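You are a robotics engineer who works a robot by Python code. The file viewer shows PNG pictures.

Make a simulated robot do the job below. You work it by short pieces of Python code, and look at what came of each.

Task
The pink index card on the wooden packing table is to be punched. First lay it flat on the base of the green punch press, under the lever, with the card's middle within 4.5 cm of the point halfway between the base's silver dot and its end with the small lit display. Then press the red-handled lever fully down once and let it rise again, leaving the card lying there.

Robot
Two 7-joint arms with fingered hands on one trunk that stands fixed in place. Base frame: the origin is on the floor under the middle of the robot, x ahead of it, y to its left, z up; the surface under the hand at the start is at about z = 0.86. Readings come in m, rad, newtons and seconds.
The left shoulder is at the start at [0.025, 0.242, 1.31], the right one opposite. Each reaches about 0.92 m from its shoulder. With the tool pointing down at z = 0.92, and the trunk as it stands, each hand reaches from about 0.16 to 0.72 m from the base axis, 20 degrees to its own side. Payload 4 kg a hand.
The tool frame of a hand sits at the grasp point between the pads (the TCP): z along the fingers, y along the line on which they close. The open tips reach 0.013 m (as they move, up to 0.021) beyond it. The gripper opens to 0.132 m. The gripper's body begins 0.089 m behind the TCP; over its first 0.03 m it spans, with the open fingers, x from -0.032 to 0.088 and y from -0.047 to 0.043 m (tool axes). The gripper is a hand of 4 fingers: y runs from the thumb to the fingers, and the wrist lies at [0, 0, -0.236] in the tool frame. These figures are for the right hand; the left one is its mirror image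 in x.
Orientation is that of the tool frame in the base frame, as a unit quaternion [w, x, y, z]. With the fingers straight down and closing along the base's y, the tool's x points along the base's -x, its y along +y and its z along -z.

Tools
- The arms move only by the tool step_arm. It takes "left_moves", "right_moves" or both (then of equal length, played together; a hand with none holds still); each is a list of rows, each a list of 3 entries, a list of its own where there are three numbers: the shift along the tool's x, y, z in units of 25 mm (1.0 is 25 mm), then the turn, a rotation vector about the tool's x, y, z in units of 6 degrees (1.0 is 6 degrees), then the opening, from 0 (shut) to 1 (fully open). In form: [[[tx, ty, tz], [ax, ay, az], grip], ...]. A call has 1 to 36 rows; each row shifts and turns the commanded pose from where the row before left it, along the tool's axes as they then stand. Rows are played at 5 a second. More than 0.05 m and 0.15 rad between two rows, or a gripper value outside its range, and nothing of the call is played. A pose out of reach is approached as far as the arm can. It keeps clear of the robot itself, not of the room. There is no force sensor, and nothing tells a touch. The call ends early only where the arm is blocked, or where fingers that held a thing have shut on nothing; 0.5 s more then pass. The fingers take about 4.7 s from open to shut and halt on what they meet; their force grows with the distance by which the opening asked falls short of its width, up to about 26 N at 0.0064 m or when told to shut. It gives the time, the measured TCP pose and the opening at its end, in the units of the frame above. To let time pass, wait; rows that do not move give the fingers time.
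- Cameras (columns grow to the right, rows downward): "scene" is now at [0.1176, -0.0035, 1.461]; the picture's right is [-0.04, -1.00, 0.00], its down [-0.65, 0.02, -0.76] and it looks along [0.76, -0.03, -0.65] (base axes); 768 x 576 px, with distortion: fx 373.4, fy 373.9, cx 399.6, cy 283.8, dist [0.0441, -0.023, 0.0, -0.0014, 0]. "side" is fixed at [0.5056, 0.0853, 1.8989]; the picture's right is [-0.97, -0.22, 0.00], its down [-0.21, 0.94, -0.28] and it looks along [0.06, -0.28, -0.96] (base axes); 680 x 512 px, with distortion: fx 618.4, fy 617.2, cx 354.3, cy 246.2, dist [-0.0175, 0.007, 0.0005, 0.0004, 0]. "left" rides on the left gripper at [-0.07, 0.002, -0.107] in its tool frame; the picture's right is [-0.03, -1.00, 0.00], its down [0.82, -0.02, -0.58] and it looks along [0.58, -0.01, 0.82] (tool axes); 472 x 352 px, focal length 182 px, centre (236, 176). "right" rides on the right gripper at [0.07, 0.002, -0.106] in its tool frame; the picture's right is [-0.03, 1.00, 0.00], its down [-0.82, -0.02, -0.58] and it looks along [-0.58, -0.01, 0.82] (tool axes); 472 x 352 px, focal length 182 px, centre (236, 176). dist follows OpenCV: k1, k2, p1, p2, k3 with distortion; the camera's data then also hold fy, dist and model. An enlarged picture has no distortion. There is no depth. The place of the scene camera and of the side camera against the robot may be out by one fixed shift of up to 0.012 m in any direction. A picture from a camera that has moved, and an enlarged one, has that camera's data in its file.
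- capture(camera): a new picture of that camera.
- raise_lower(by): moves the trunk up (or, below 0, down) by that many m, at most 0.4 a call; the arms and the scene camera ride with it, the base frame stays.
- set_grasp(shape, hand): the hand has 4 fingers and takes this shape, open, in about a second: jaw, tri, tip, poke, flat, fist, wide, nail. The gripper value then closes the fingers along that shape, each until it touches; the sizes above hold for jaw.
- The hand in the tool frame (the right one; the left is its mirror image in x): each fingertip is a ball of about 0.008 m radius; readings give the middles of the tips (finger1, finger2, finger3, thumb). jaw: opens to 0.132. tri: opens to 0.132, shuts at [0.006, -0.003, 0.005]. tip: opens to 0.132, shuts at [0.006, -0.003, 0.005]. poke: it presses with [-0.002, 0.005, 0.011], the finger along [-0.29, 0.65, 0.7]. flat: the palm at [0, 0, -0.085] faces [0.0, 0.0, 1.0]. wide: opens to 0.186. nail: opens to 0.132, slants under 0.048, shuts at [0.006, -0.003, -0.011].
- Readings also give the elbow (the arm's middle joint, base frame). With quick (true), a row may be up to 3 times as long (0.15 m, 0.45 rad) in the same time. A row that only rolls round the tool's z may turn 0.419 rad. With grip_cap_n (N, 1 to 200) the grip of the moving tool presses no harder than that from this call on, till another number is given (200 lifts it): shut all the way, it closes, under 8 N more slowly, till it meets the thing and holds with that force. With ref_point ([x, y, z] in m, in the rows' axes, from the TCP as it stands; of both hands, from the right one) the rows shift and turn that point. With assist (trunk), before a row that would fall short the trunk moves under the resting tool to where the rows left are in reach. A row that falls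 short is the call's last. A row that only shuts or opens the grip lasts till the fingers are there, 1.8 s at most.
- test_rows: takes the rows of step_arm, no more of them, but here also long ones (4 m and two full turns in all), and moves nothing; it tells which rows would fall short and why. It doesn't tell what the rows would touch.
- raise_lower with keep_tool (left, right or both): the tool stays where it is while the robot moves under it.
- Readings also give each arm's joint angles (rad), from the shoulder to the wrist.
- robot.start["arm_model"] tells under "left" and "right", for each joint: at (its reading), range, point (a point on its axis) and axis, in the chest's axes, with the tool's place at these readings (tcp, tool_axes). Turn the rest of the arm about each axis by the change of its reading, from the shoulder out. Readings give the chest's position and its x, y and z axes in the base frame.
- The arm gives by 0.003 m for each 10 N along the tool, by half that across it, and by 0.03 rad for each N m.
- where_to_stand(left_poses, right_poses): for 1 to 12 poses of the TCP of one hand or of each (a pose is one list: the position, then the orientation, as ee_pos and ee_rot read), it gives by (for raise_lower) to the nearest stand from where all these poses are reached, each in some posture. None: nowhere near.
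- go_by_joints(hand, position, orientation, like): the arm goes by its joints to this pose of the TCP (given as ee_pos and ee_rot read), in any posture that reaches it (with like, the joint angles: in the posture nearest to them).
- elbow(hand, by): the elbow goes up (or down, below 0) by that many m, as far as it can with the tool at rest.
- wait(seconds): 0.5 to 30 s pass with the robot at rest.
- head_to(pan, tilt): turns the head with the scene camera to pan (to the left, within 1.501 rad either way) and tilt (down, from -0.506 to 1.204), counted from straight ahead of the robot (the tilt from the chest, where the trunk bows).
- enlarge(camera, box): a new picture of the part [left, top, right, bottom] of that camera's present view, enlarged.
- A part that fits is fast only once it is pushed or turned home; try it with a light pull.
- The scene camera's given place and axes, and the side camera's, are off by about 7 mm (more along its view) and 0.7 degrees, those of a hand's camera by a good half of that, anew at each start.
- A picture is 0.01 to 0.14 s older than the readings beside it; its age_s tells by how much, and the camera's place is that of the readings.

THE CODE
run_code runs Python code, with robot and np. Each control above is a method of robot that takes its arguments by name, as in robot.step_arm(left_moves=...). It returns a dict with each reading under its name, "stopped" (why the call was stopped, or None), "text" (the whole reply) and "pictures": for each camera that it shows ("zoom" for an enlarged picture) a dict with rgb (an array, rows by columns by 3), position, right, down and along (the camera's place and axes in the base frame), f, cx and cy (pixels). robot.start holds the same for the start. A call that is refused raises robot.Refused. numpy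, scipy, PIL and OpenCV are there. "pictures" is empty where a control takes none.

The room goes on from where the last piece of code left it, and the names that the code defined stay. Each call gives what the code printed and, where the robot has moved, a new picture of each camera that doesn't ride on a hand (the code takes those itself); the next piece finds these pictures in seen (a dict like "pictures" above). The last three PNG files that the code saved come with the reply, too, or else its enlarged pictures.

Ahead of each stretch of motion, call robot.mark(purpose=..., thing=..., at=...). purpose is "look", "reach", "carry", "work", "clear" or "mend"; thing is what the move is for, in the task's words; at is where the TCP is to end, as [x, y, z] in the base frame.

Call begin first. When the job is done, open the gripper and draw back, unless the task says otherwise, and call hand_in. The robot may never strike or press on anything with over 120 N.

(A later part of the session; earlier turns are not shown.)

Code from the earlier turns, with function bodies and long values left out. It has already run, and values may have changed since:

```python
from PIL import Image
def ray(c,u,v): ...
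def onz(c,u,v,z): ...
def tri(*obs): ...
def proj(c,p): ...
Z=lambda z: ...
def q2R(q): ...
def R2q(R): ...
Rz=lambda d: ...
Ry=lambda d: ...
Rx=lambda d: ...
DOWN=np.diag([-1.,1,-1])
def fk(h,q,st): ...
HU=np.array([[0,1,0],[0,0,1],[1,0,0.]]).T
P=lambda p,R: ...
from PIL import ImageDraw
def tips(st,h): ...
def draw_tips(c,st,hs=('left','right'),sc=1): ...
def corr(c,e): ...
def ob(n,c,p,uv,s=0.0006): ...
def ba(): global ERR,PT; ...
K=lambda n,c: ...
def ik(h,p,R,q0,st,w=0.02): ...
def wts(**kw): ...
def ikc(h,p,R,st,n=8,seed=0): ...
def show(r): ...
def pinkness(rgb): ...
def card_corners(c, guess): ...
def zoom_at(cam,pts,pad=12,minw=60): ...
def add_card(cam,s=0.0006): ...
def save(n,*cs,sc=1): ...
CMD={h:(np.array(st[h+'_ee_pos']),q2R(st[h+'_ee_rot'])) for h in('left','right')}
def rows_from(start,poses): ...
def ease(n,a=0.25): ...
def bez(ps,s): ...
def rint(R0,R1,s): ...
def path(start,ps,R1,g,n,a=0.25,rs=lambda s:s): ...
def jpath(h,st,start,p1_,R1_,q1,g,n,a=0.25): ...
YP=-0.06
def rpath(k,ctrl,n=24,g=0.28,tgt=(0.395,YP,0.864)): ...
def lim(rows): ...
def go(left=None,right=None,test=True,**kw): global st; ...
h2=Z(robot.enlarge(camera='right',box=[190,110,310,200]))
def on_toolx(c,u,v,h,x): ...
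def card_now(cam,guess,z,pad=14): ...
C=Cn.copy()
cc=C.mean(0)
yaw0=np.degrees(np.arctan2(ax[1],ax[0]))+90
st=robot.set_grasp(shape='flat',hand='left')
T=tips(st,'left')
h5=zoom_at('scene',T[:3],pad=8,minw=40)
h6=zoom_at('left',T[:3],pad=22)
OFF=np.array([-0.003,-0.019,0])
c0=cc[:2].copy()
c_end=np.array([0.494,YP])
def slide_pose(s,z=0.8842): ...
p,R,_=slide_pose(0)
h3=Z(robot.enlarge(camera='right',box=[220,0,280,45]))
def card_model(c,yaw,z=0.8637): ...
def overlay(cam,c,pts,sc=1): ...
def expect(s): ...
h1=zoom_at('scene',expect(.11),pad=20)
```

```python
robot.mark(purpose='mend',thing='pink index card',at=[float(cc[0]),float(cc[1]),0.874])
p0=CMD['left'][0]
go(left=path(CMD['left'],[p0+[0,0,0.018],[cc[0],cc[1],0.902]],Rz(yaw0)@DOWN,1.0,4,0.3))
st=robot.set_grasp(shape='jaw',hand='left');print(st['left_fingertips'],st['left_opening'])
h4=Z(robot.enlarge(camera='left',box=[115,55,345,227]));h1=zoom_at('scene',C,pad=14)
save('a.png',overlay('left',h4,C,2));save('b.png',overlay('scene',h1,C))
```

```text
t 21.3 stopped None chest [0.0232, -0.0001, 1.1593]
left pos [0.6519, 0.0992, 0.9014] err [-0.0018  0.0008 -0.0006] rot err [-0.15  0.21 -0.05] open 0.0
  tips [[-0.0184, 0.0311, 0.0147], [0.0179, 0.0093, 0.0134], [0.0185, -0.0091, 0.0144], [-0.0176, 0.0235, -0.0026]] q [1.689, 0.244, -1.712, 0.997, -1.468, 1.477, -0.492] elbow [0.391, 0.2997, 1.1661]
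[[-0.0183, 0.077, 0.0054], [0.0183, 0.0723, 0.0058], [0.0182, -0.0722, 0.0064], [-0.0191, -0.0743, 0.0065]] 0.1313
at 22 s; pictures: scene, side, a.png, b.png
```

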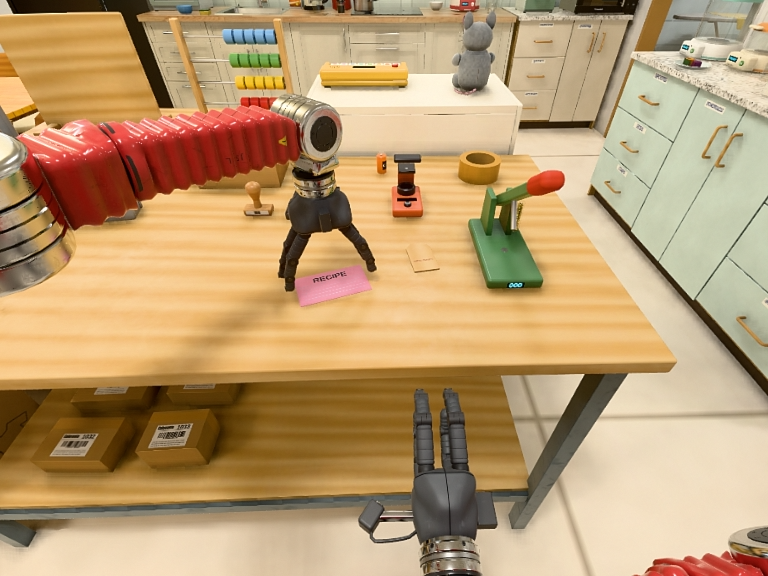

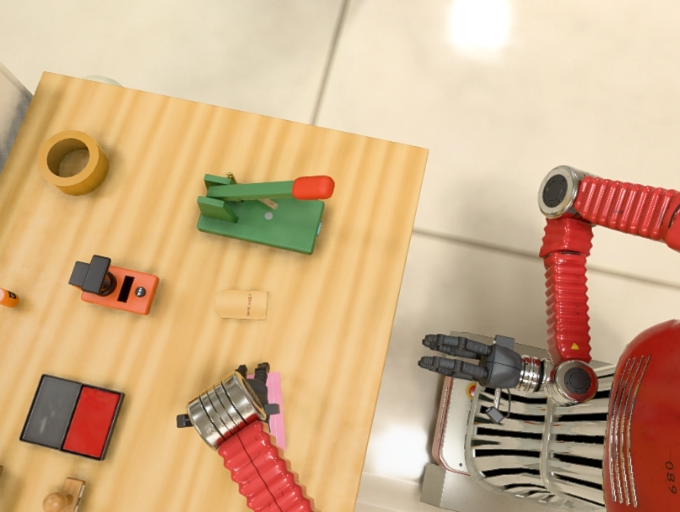

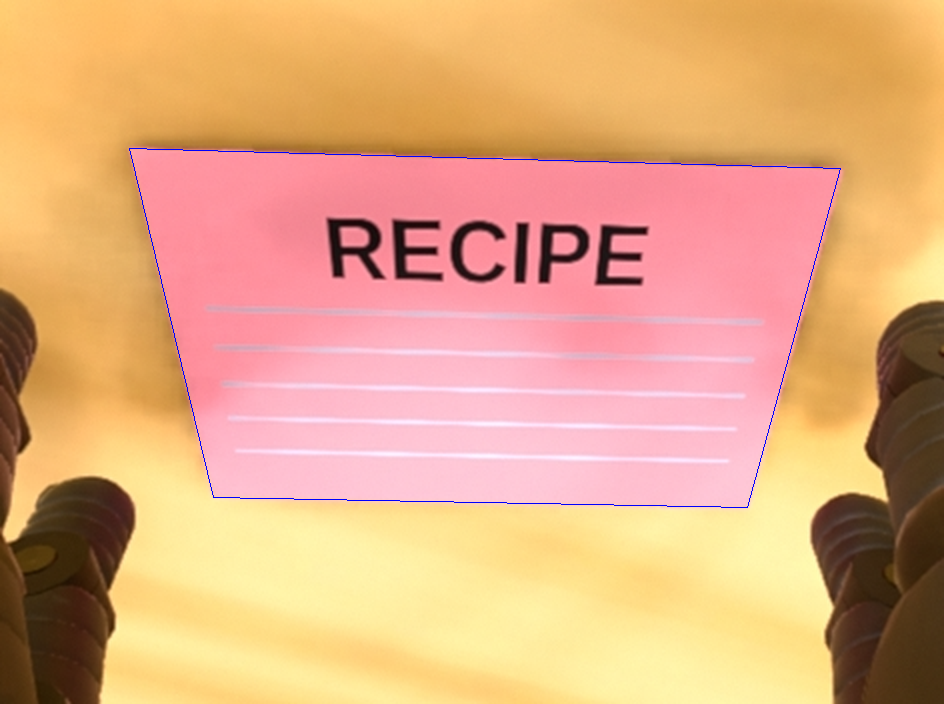

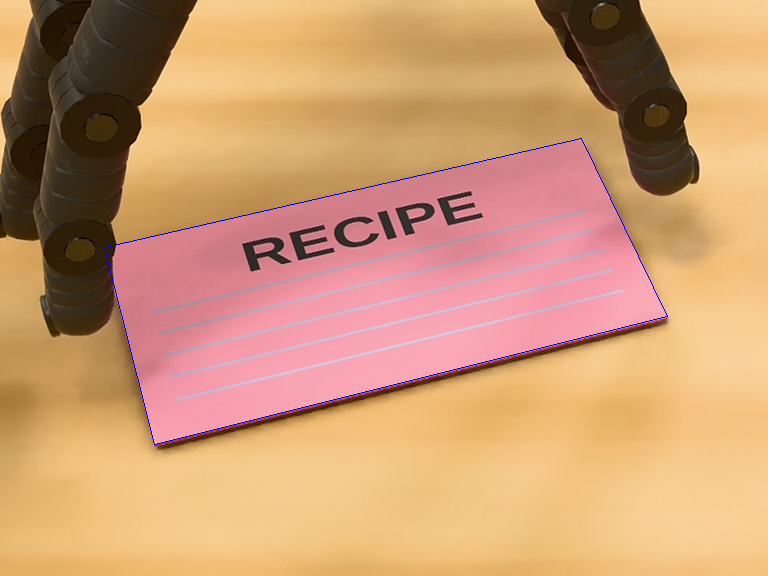

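```python
G=0.565;ZP=0.874
p0=CMD['left'][0];R0=CMD['left'][1];R1=Rz(yaw0-90)@DOWN
pl=[(np.array([cc[0],cc[1],p0[2]+(0.885-p0[2])*((i+1)/13)**2]),rint(R0,R1,s),G) for i,s in enumerate(ease(13,0.15))]
pl+=[(np.array([cc[0],cc[1],z]),R1,G) for z in(0.880,0.876,ZP)]
print(lim(rows_from(CMD['left'],pl)))
go(left=pl)
h4=Z(robot.enlarge(camera='left',box=[115,45,365,232]));h1=zoom_at('scene',C,pad=14);h3=Z(robot.enlarge(camera='right',box=[220,0,280,45]))
save('a.png',h4,h3,sc=1.5);save('b.png',overlay('scene',h1,C))
```

```text
(np.float64(0.0050000000000000044), np.float64(0.14213702261021136))
t 25.9 stopped None chest [0.023, -0.0001, 1.1594]
left pos [0.6522, 0.0984, 0.8752] err [-0.0015 -0.      0.0012] rot err [0.   0.   0.07] open 0.0755
  tips [[-0.0183, 0.0452, 0.0066], [0.0181, 0.0457, 0.0061], [0.0181, -0.0447, 0.0054], [-0.0178, -0.0467, 0.0058]] q [1.632, 0.236, -1.684, 0.981, -1.525, 1.459, -2.065] elbow [0.3928, 0.2933, 1.1465]
at 26 s; pictures: scene, side, a.png, b.png
```

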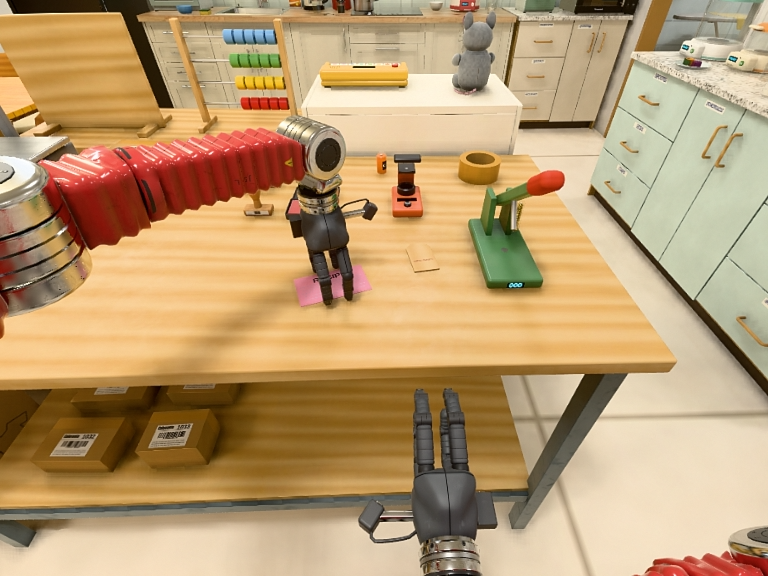

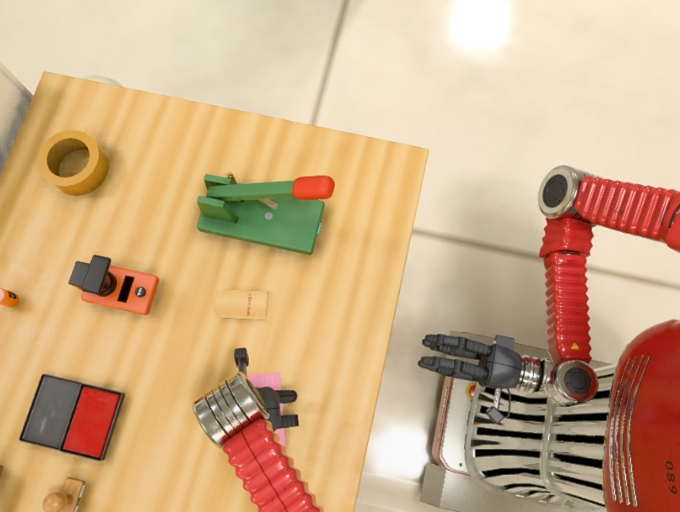

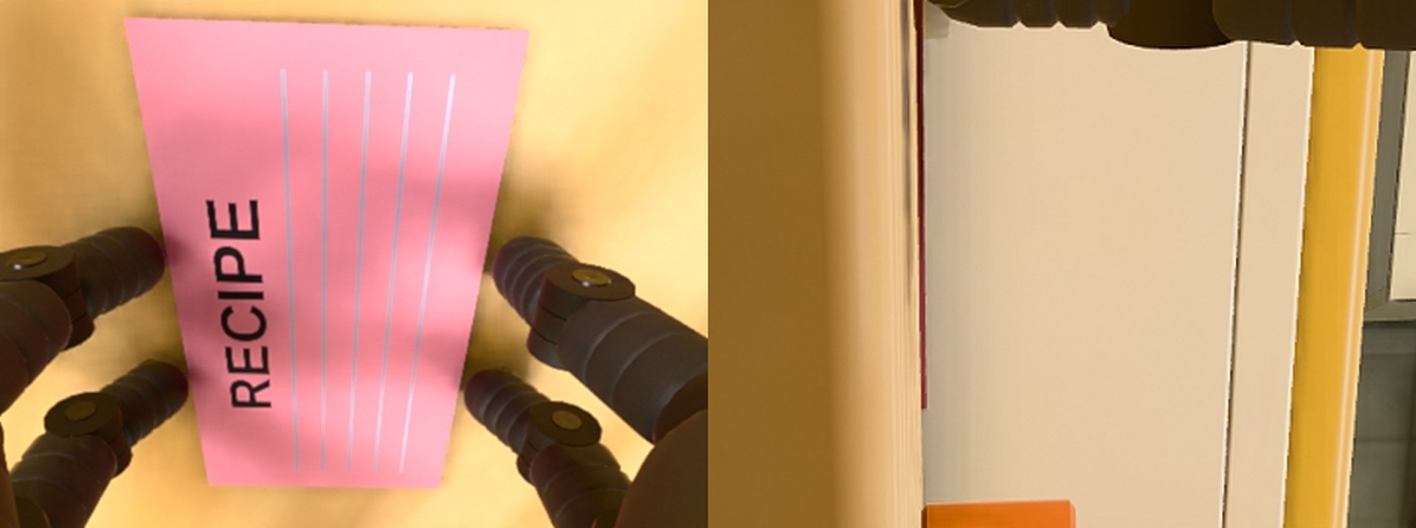

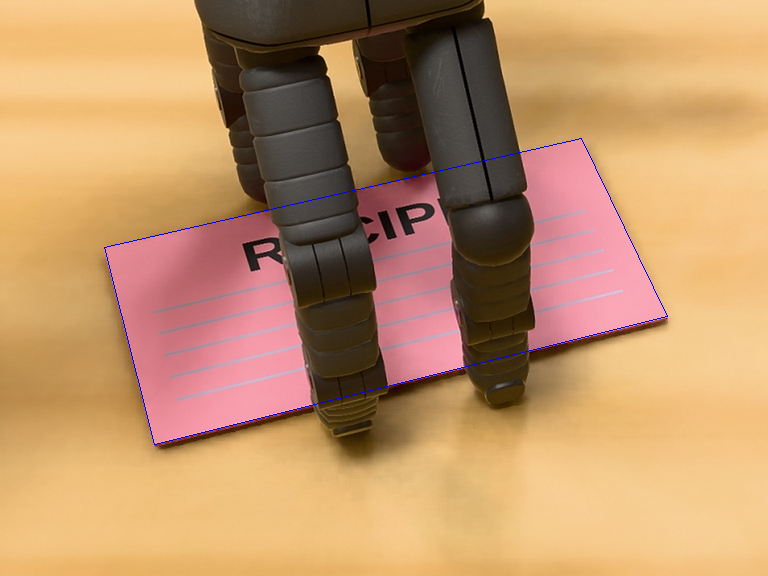

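```python
hd0=np.radians(180+yaw0);hd1=np.radians(270);h_end=np.array([0.494,YP-0.004])
A=np.array([[np.cos(hd0),np.sin(hd1)-np.sin(hd0)],[np.sin(hd0),-np.cos(hd1)+np.cos(hd0)]])
L,RA=np.linalg.solve(A,h_end-cc[:2]);TOT=L+RA*(hd1-hd0);print(L,RA,TOT)
def arc(d):
    if d<=L: p=cc[:2]+d*A[:,0];hd=hd0
    else:
        hd=hd0+(d-L)/RA;p=cc[:2]+L*A[:,0]+RA*np.array([np.sin(hd)-np.sin(hd0),-np.cos(hd)+np.cos(hd0)])
    return (np.array([p[0],p[1],ZP]),Rz(np.degrees(hd)-270)@DOWN,G)
def expect(d):
    p,R,_=arc(d);return card_model(p+0.003*R[:,1],np.degrees(np.arctan2(R[1,1],R[0,1])))
robot.mark(purpose='work',thing='pink index card',at=arc(TOT)[0].tolist())
go(left=[arc(0.03*s) for s in ease(5,0.3)])
h4=Z(robot.enlarge(camera='left',box=[115,45,365,232]));h1=zoom_at('scene',expect(.03),pad=14)
save('a.png',overlay('scene',h1,expect(.03)),h4)
```

```text
0.061658733403717636 0.15055867595681474 0.24809501024517797
t 27.8 stopped None chest [0.0229, -0.0001, 1.1594]
left pos [0.6248, 0.0876, 0.8748] err [-0.0005 -0.001   0.0008] rot err [0.   0.   0.07] open 0.0754
  tips [[-0.0176, 0.0453, 0.0043], [0.0177, 0.0451, 0.0051], [0.0181, -0.0447, 0.0054], [-0.0178, -0.0467, 0.0058]] q [1.639, 0.291, -1.688, 1.155, -1.538, 1.452, -1.944] elbow [0.3897, 0.3127, 1.151]
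at 28 s; pictures: scene, side, a.png
```

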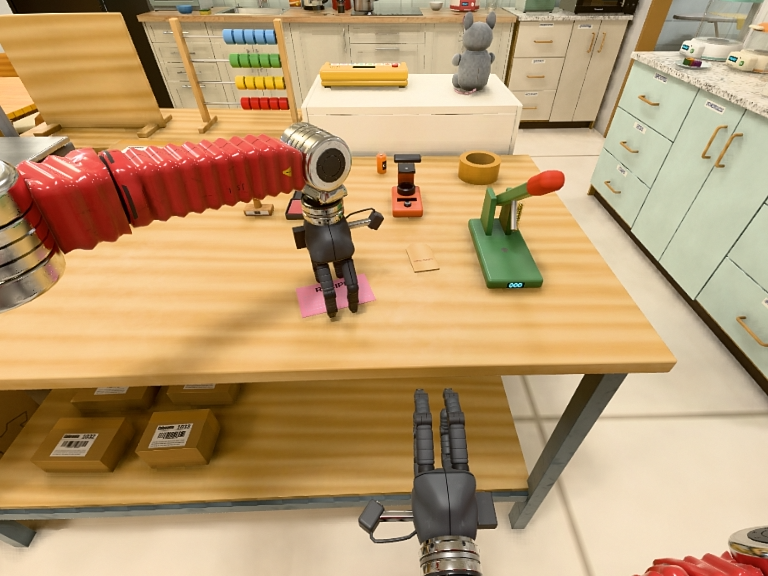

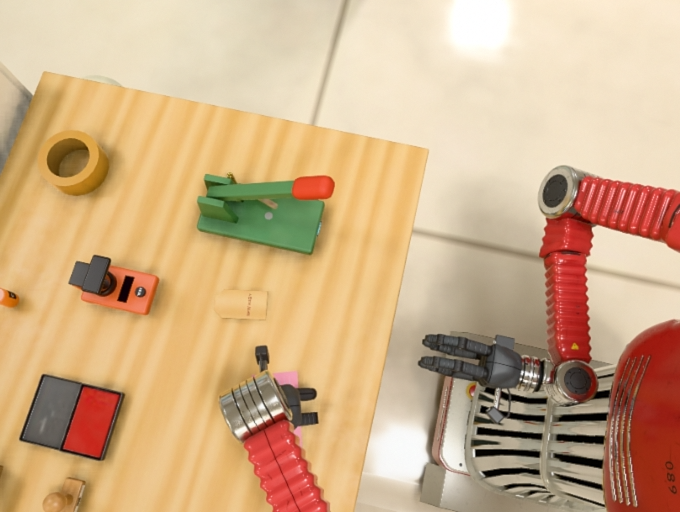

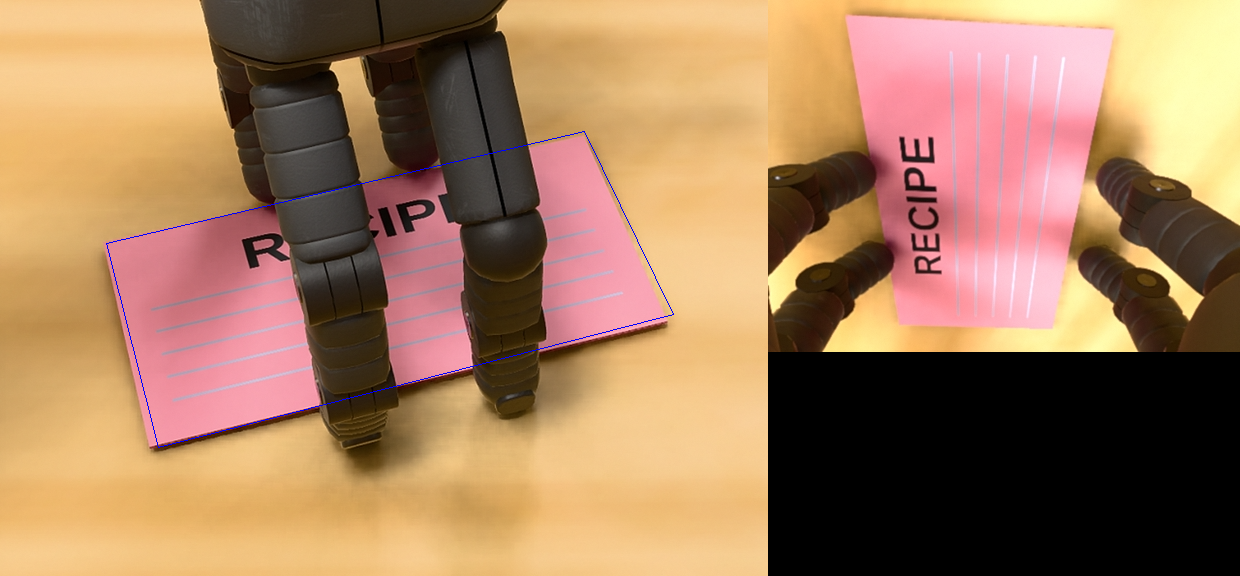

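```python
D1=0.165
go(left=[arc(0.03+(D1-0.03)*s) for s in ease(16,0.2)])
h4=Z(robot.enlarge(camera='left',box=[115,35,365,222]));h1=zoom_at('scene',expect(D1),pad=14)
save('a.png',overlay('scene',h1,expect(D1)),overlay('left',h4,expect(D1)))
```

```text
t 31.4 stopped None chest [0.0225, -0.0003, 1.1587]
left pos [0.5167, 0.0143, 0.8735] err [ 0.0003 -0.0006 -0.0005] rot err [ 0.08 -0.14 -0.17] open 0.0755
  tips [[-0.0179, 0.0459, 0.0045], [0.0177, 0.0451, 0.0051], [0.0184, -0.0442, 0.0054], [-0.0178, -0.0467, 0.0058]] q [1.67, 0.286, -1.721, 1.557, -1.555, 1.426, -0.857] elbow [0.3891, 0.312, 1.1621]
at 31 s; pictures: scene, side, a.png
```

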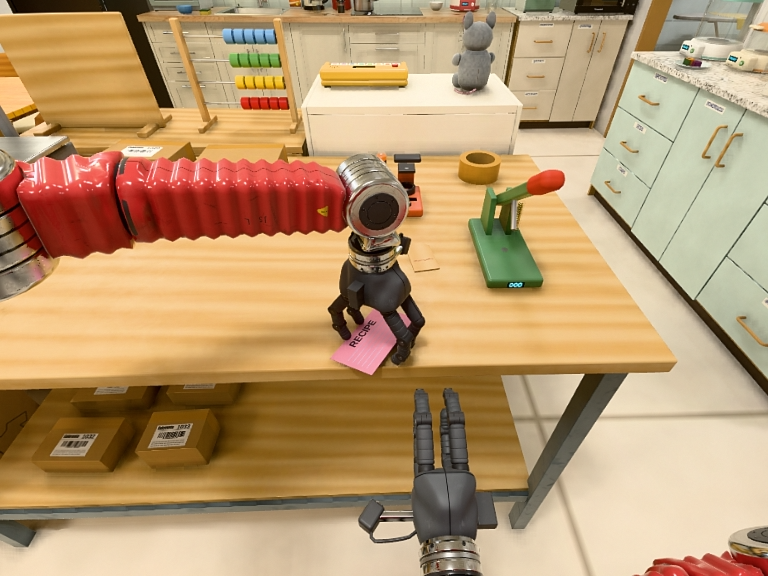

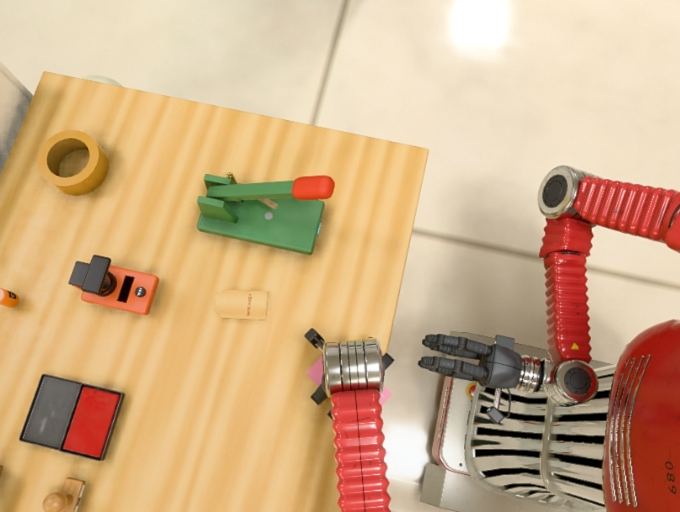

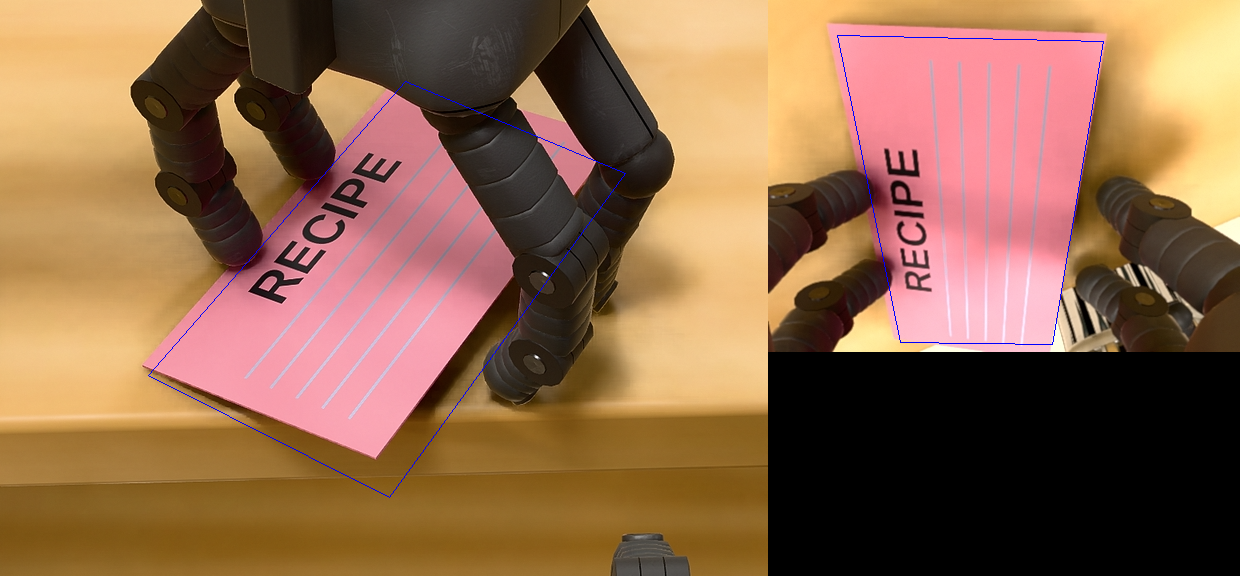

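```python
h3=Z(robot.enlarge(camera='right',box=[170,5,330,125]))
h5=Z(robot.enlarge(camera='right',box=[215,0,295,60]));h6=Z(robot.enlarge(camera='right',box=[215,50,295,110]))
save('a.png',draw_tips(K('right',h3),st,('left',),2));save('b.png',h5,h6,sc=1.5)
```

```text
at 31 s; pictures: a.png, b.png
```

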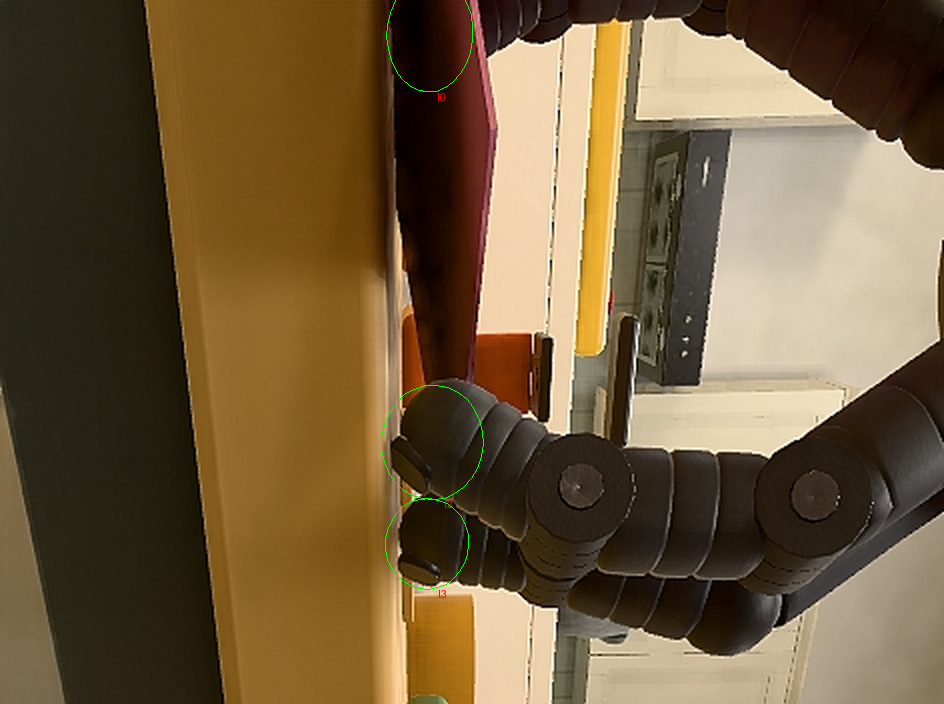

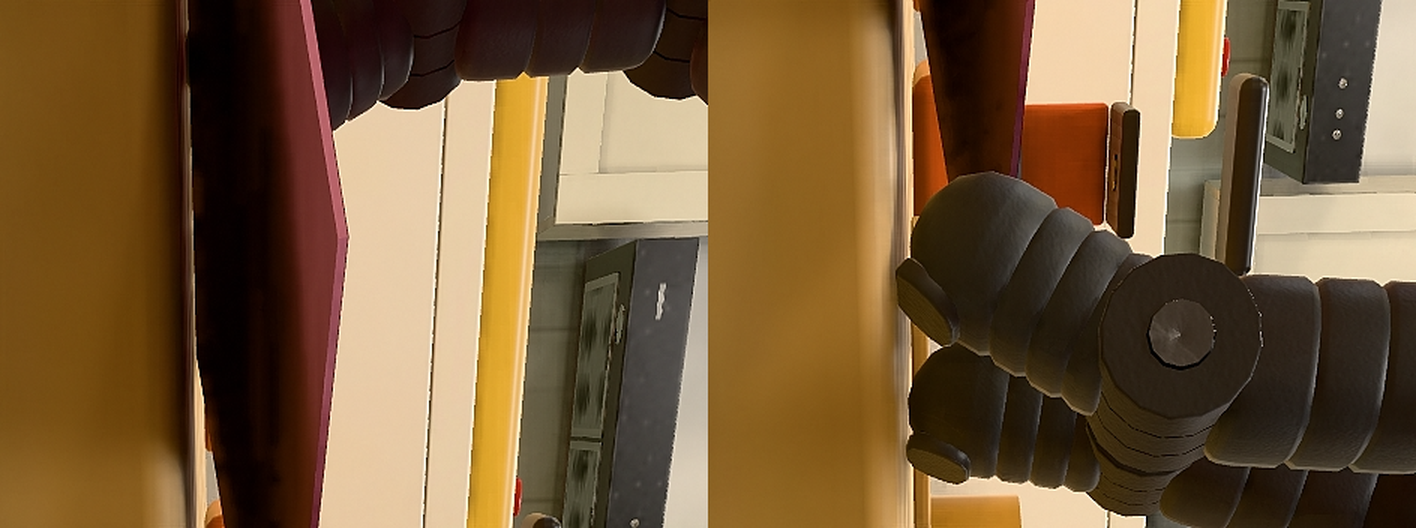

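```python
go(left=[arc(D1+(TOT-D1)*s) for s in ease(11,0.25)])
h4=Z(robot.enlarge(camera='left',box=[115,35,365,222]));h1=zoom_at('scene',expect(TOT),pad=14);h3=Z(robot.enlarge(camera='right',box=[150,50,330,185]))
save('a.png',overlay('scene',h1,expect(TOT)),overlay('left',h4,expect(TOT)));save('b.png',h3,sc=2)
```

```text
t 34.0 stopped None chest [0.0225, -0.0002, 1.1587]
left pos [0.4935, -0.0629, 0.8757] err [-0.0005  0.0011  0.0017] rot err [ 0.11  0.   -0.11] open 0.0757
  tips [[-0.0182, 0.0462, 0.0069], [0.0183, 0.0438, 0.0045], [0.0181, -0.045, 0.0052], [-0.0178, -0.0467, 0.0058]] q [1.66, 0.099, -1.707, 1.463, -1.55, 1.438, -0.209] elbow [0.3957, 0.2467, 1.1557]
at 34 s; pictures: scene, side, a.png, b.png
```

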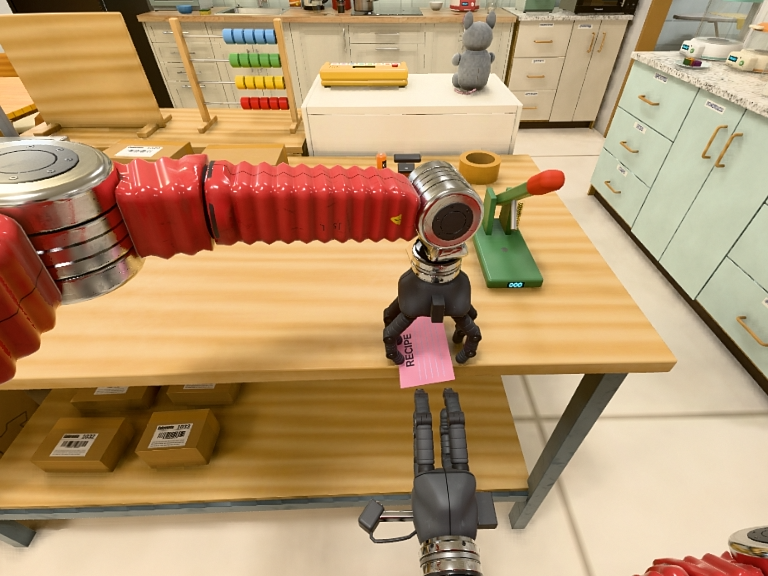

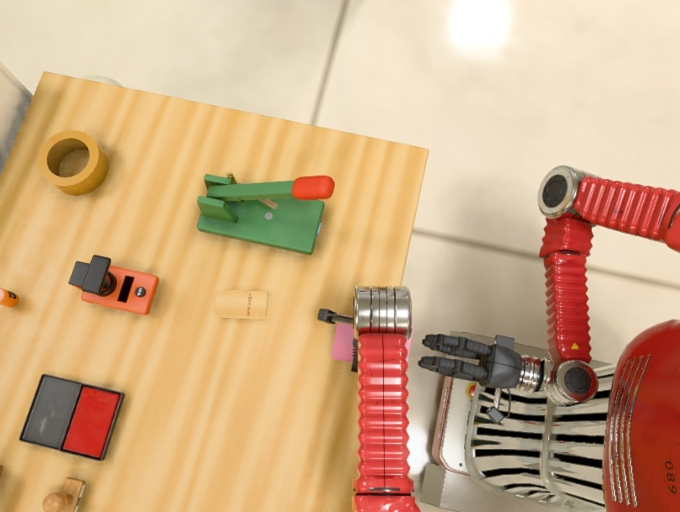

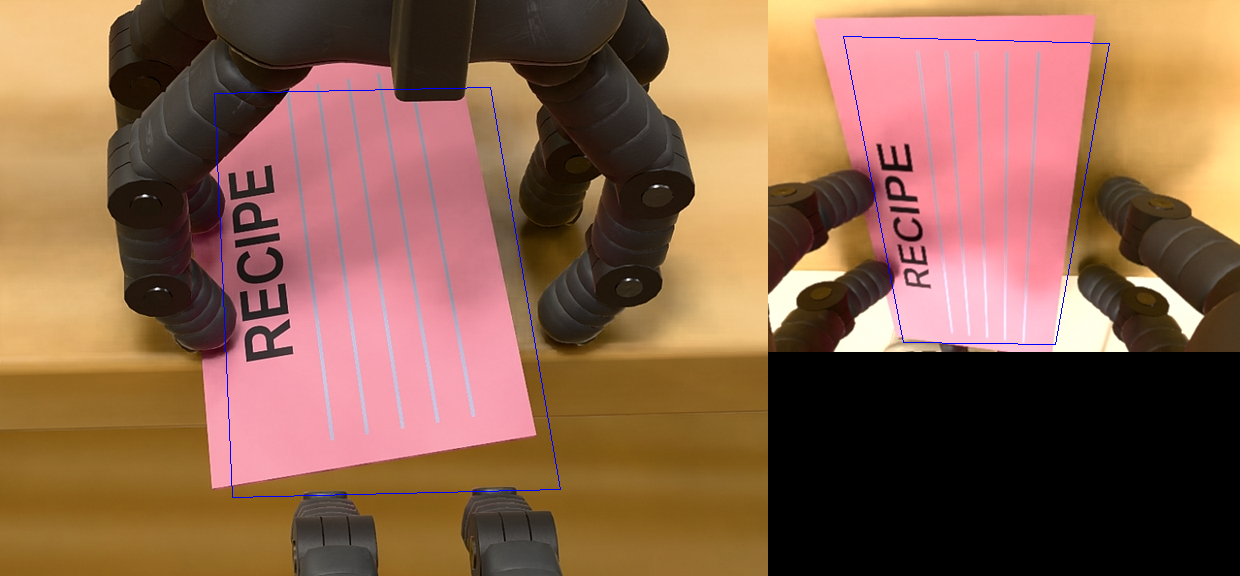

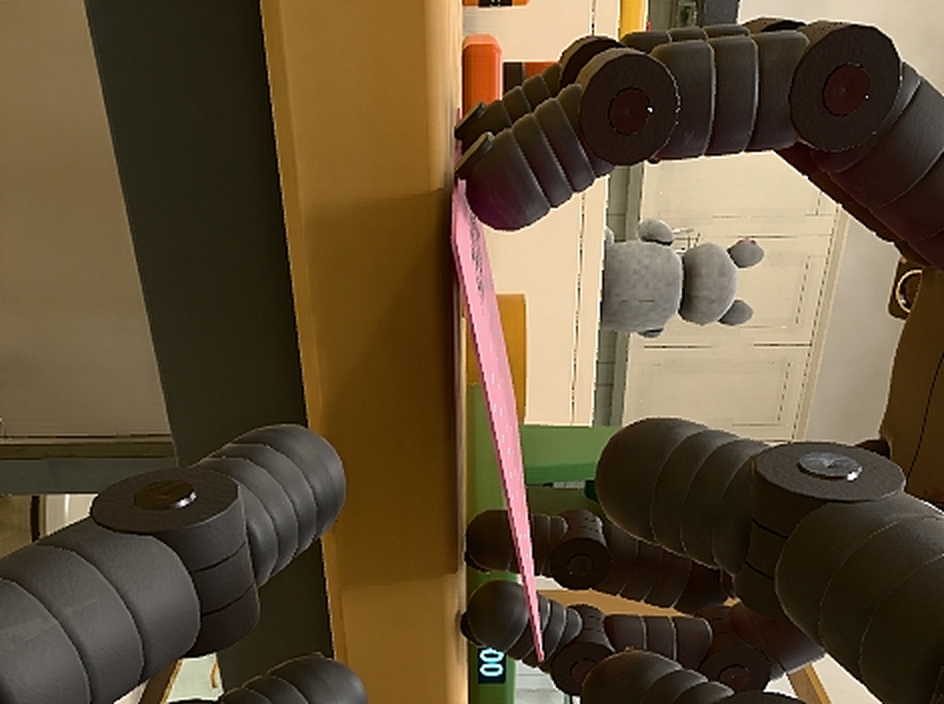

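```python
p0,R0=CMD['left'];park=[0.48,0.17,0.98]
pl=[(p0+[0,0,dz],R0,G) for dz in(0.002,0.004,0.008,0.016)]
pl+=path(pl[-1][:2],[p0+[0,0,0.09],park],DOWN,G,10,0.2)
robot.mark(purpose='clear',thing='pink index card',at=park)
go(left=pl)
E=expect(TOT)
Ca,ca=card_now('side',E,0.8637);Cb,cb=card_now('scene',E,0.8637);print(Ca,Cb,sep='\n')
h3=Z(robot.enlarge(camera='right',box=[150,60,330,195]))
save('a.png',ca,cb);save('b.png',draw_tips(K('right',h3),st,('right',),2))
```

```text
t 37.3 stopped None chest [0.0227, -0.0002, 1.1588]
left pos [0.4823, 0.1698, 0.9787] err [ 0.0023 -0.0002 -0.0013] rot err [-0.11  0.11 -0.23] open 0.0763
  tips [[-0.0178, 0.0448, 0.006], [0.0181, 0.0461, 0.0065], [0.0183, -0.0458, 0.0046], [-0.0178, -0.0467, 0.0058]] q [1.834, 0.737, -1.63, 1.892, -1.424, 1.585, -0.422] elbow [0.3198, 0.4575, 1.2062]
[[ 0.4328 -0.0194  0.8637]
 [ 0.5601 -0.0181  0.8637]
 [ 0.5611 -0.0937  0.8637]
 [ 0.4339 -0.0959  0.8637]]
[[ 0.4337 -0.0198  0.8637]
 [ 0.5609 -0.018   0.8637]
 [ 0.5618 -0.094   0.8637]
 [ 0.4347 -0.0958  0.8637]]
at 37 s; pictures: scene, side, a.png, b.png
```

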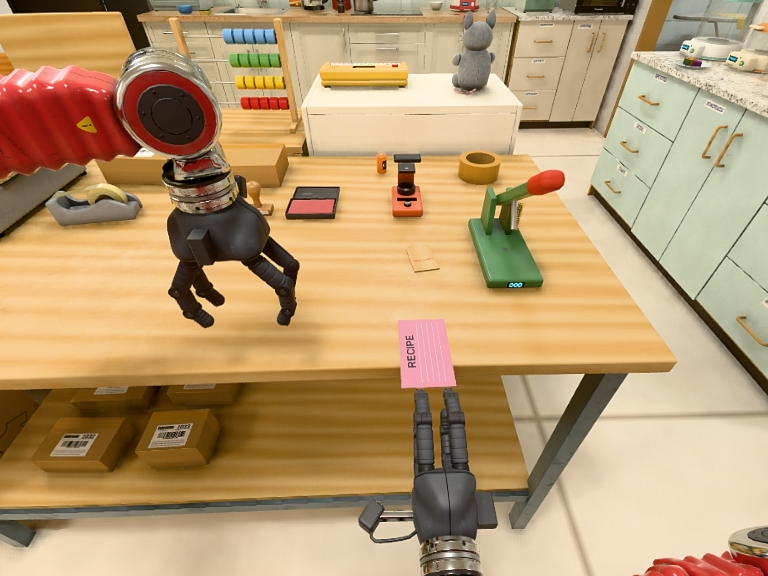

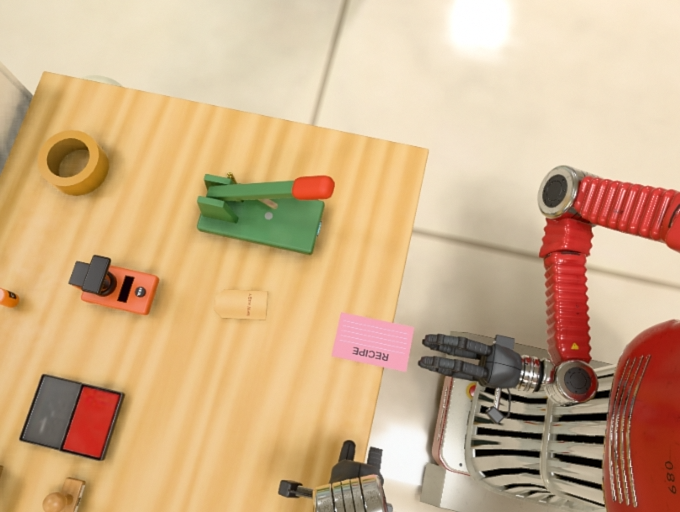

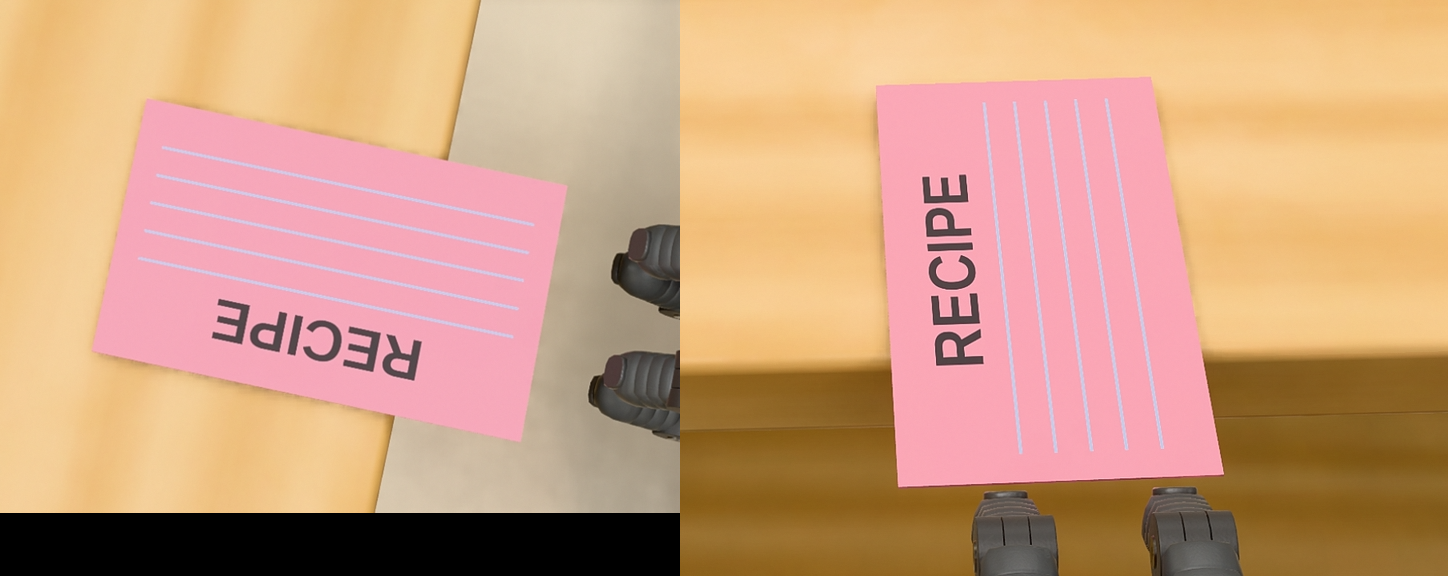

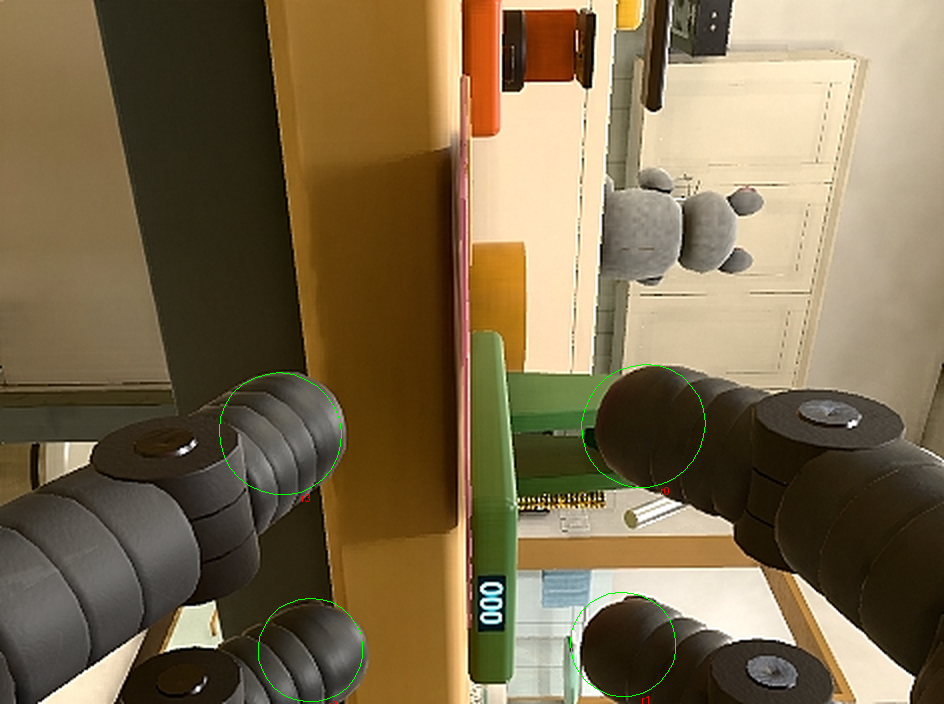

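```python
pg=np.array([0.4445,-0.0575,0.8637]);Rg=Rz(0.7)@HU
robot.mark(purpose='reach',thing='pink index card',at=pg.tolist())
pr=path(CMD['right'],[pg],Rg,0.12,6,0.3)+[(pg,Rg,0.0)]
go(right=pr,grip_cap_n=8)
h3=Z(robot.enlarge(camera='right',box=[150,80,330,215]));hh=robot.capture(camera='right')['pictures']['right']
cb=zoom_at('scene',Cb,pad=16)
save('a.png',overlay('scene',cb,Cb));save('b.png',h3,hh,sc=1.6)
```

```text
t 40.6 stopped None chest [0.0226, 0.0007, 1.1593]
right pos [0.4458, -0.0581, 0.862] err [ 0.0013 -0.0006 -0.0017] rot err [ 0.11  0.23 -0.36] open 0.0004
  tips [[0.0178, 0.0059, 0.0046], [-0.0179, 0.0058, 0.0049], [-0.0178, -0.0074, 0.0057], [0.0182, -0.0081, 0.0052]] q [0.665, 0.506, -1.637, 2.129, -1.019, -1.642, 1.557] elbow [0.2172, -0.3877, 0.8872]
at 41 s; pictures: scene, side, a.png, b.png
```

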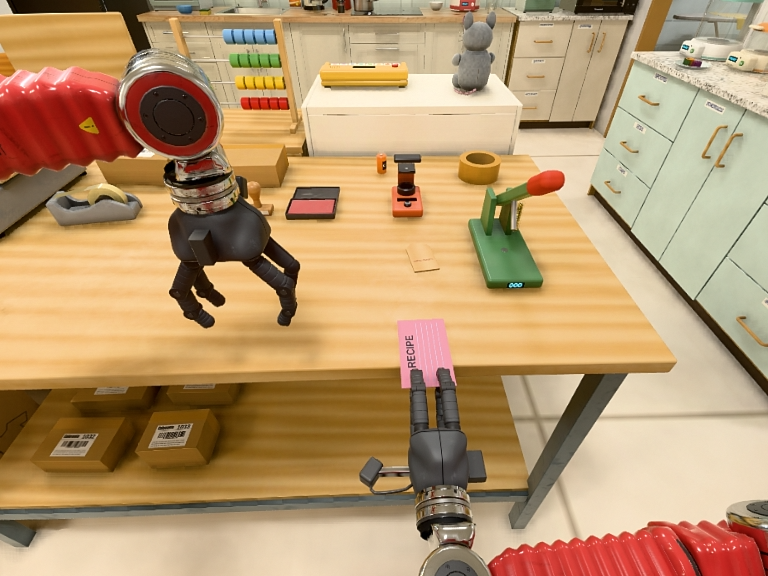

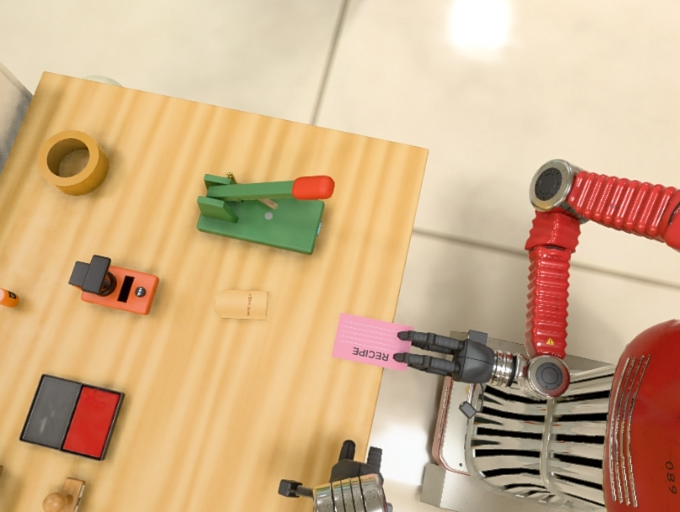

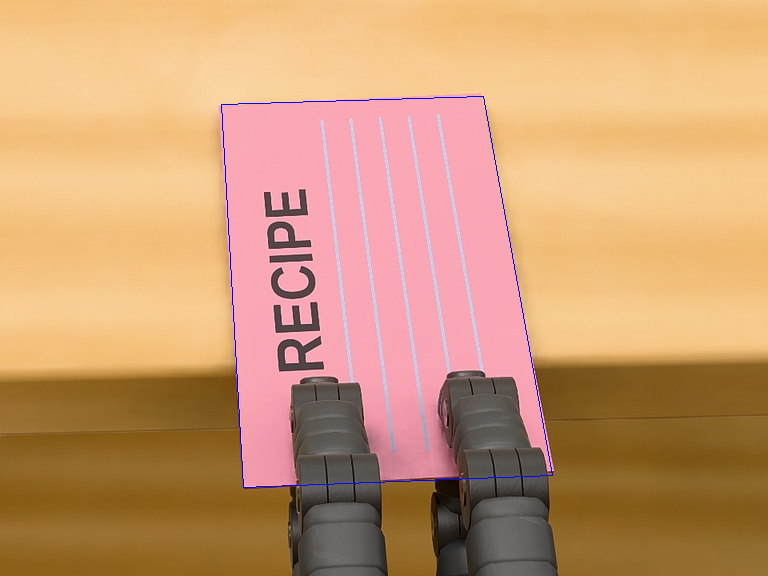

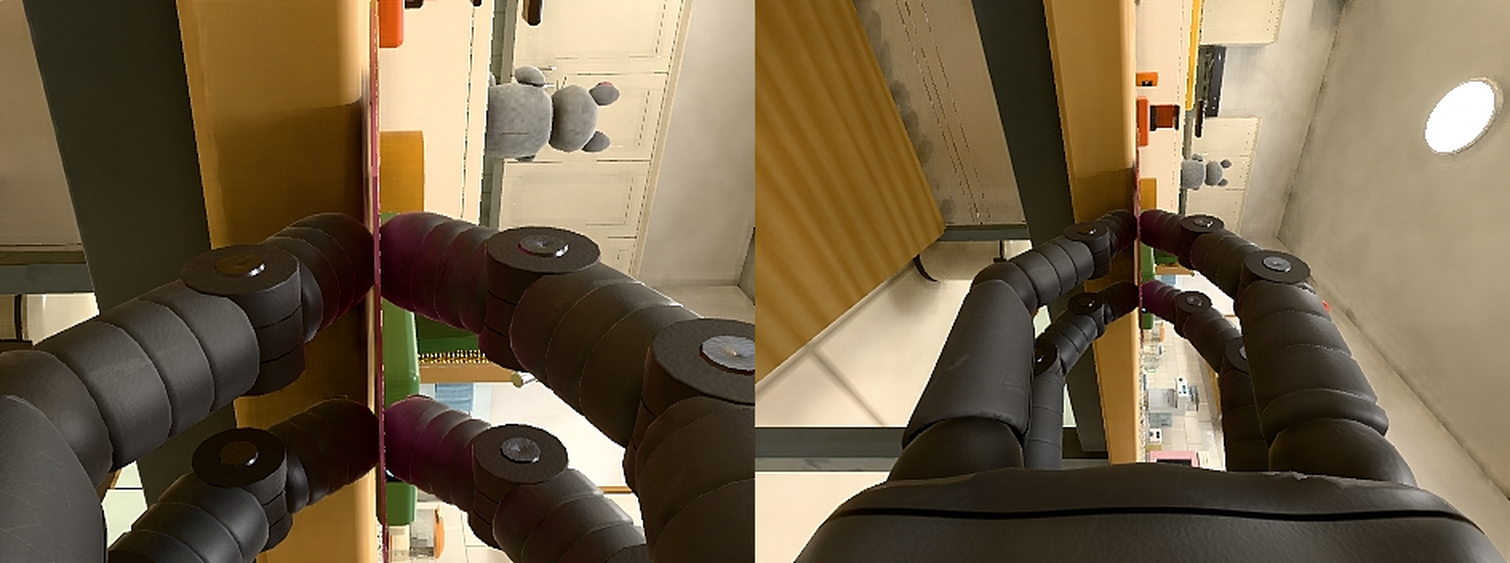

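```python
k=K('right',h3)
for uv,x in[((240,268),.027),((239,452),-.009),((543,246),.027),((520,451),-.009),((735,353),.027)]: print(on_toolx(k,uv[0]/1.6,uv[1]/1.6,'right',x))
def onx(c,u,v,x):
    o,d=ray(c,u,v); return o+d*(x-o[0])/d[0]
k2=K('right',h2)
for uv in[(290,300),(347,300),(293,465),(343,465),(318,476)]: print('base',onx(k2,uv[0]/1.5,uv[1]/1.5,0.6315))
ZT=0.862;ZB=0.883;XB=0.631;YB=-0.2292
LOW=[(-0.008,0.005,0.009),(-0.026,-0.008,0.009),(-0.042,-0.039,0.0105),(-0.036,-0.085,0.012),(0,-0.11,0.05),(0,-0.236,0.055)]
def clear(p,R):
    out=[]
    for y,z,r in LOW:
        c=p+R@[0,y,z];out.append(np.hypot(max(0,0.468-c[0]),max(0,c[2]-ZT))-r)
    return min(out)
TH0=15;R1=Ry(TH0)@HU
p1_=np.array([0.6145,YB,ZB+0.005+0.1154*np.sin(np.radians(TH0))])
p0=CMD['right'][0]
pr=path(CMD['right'],[p0+[-0.003,0,0.085],[0.52,-0.22,0.945],p1_],R1,0.0,18,0.25)
for p,R,g in pr: print(p.round(3),round(clear(p,R),3),(p+R@[0,0,.1154]).round(3))
print(robot.test_rows(right_moves=rows_from(CMD['right'],pr+path(pr[-1][:2],[[0.625,YB,0.887]],Ry(55)@HU,0.1,10)))['text'])
```

```text
[ 0.027  -0.0183 -0.0135]
[-0.009  -0.0229 -0.0101]
[ 0.027   0.0254 -0.0077]
[-0.009   0.0252 -0.0108]
[ 0.027   0.0414 -0.0381]
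base [ 0.6315 -0.1905  0.8624]
base [ 0.6315 -0.1908  0.8835]
base [ 0.6315 -0.2695  0.8626]
base [ 0.6315 -0.2697  0.8833]
base [ 0.6315 -0.2755  0.873 ]
[ 0.444 -0.058  0.866] 0.01 [ 0.56  -0.056  0.866]
[ 0.444 -0.058  0.872] 0.01 [ 0.56  -0.057  0.871]
[ 0.445 -0.06   0.881] 0.012 [ 0.561 -0.059  0.879]
[ 0.447 -0.065  0.893] 0.019 [ 0.563 -0.064  0.889]
[ 0.452 -0.075  0.905] 0.022 [ 0.568 -0.074  0.899]
[ 0.46  -0.089  0.916] 0.025 [ 0.575 -0.088  0.907]
[ 0.469 -0.104  0.923] 0.028 [ 0.584 -0.103  0.913]
[ 0.48  -0.122  0.929] 0.033 [ 0.595 -0.121  0.916]
[ 0.493 -0.14   0.933] 0.029 [ 0.607 -0.139  0.918]
[ 0.507 -0.158  0.935] 0.027 [ 0.622 -0.158  0.917]
[ 0.523 -0.176  0.935] 0.028 [ 0.637 -0.176  0.915]
[ 0.541 -0.193  0.934] 0.027 [ 0.654 -0.192  0.912]
[ 0.559 -0.207  0.931] 0.025 [ 0.672 -0.207  0.907]
[ 0.578 -0.218  0.927] 0.023 [ 0.691 -0.218  0.901]
[ 0.594 -0.225  0.923] 0.02 [ 0.706 -0.225  0.896]
[ 0.605 -0.228  0.92 ] 0.017 [ 0.717 -0.228  0.892]
[ 0.612 -0.229  0.919] 0.015 [ 0.724 -0.229  0.889]
[ 0.614 -0.229  0.918] 0.015 [ 0.726 -0.229  0.888]
every row is in reach
right fingertips at the last pose, as now bent (base frame): [[0.633, -0.212, 0.885], [0.634, -0.248, 0.886], [0.622, -0.248, 0.878], [0.622, -0.212, 0.877]]
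at 41 s; pictures: scene, side
```

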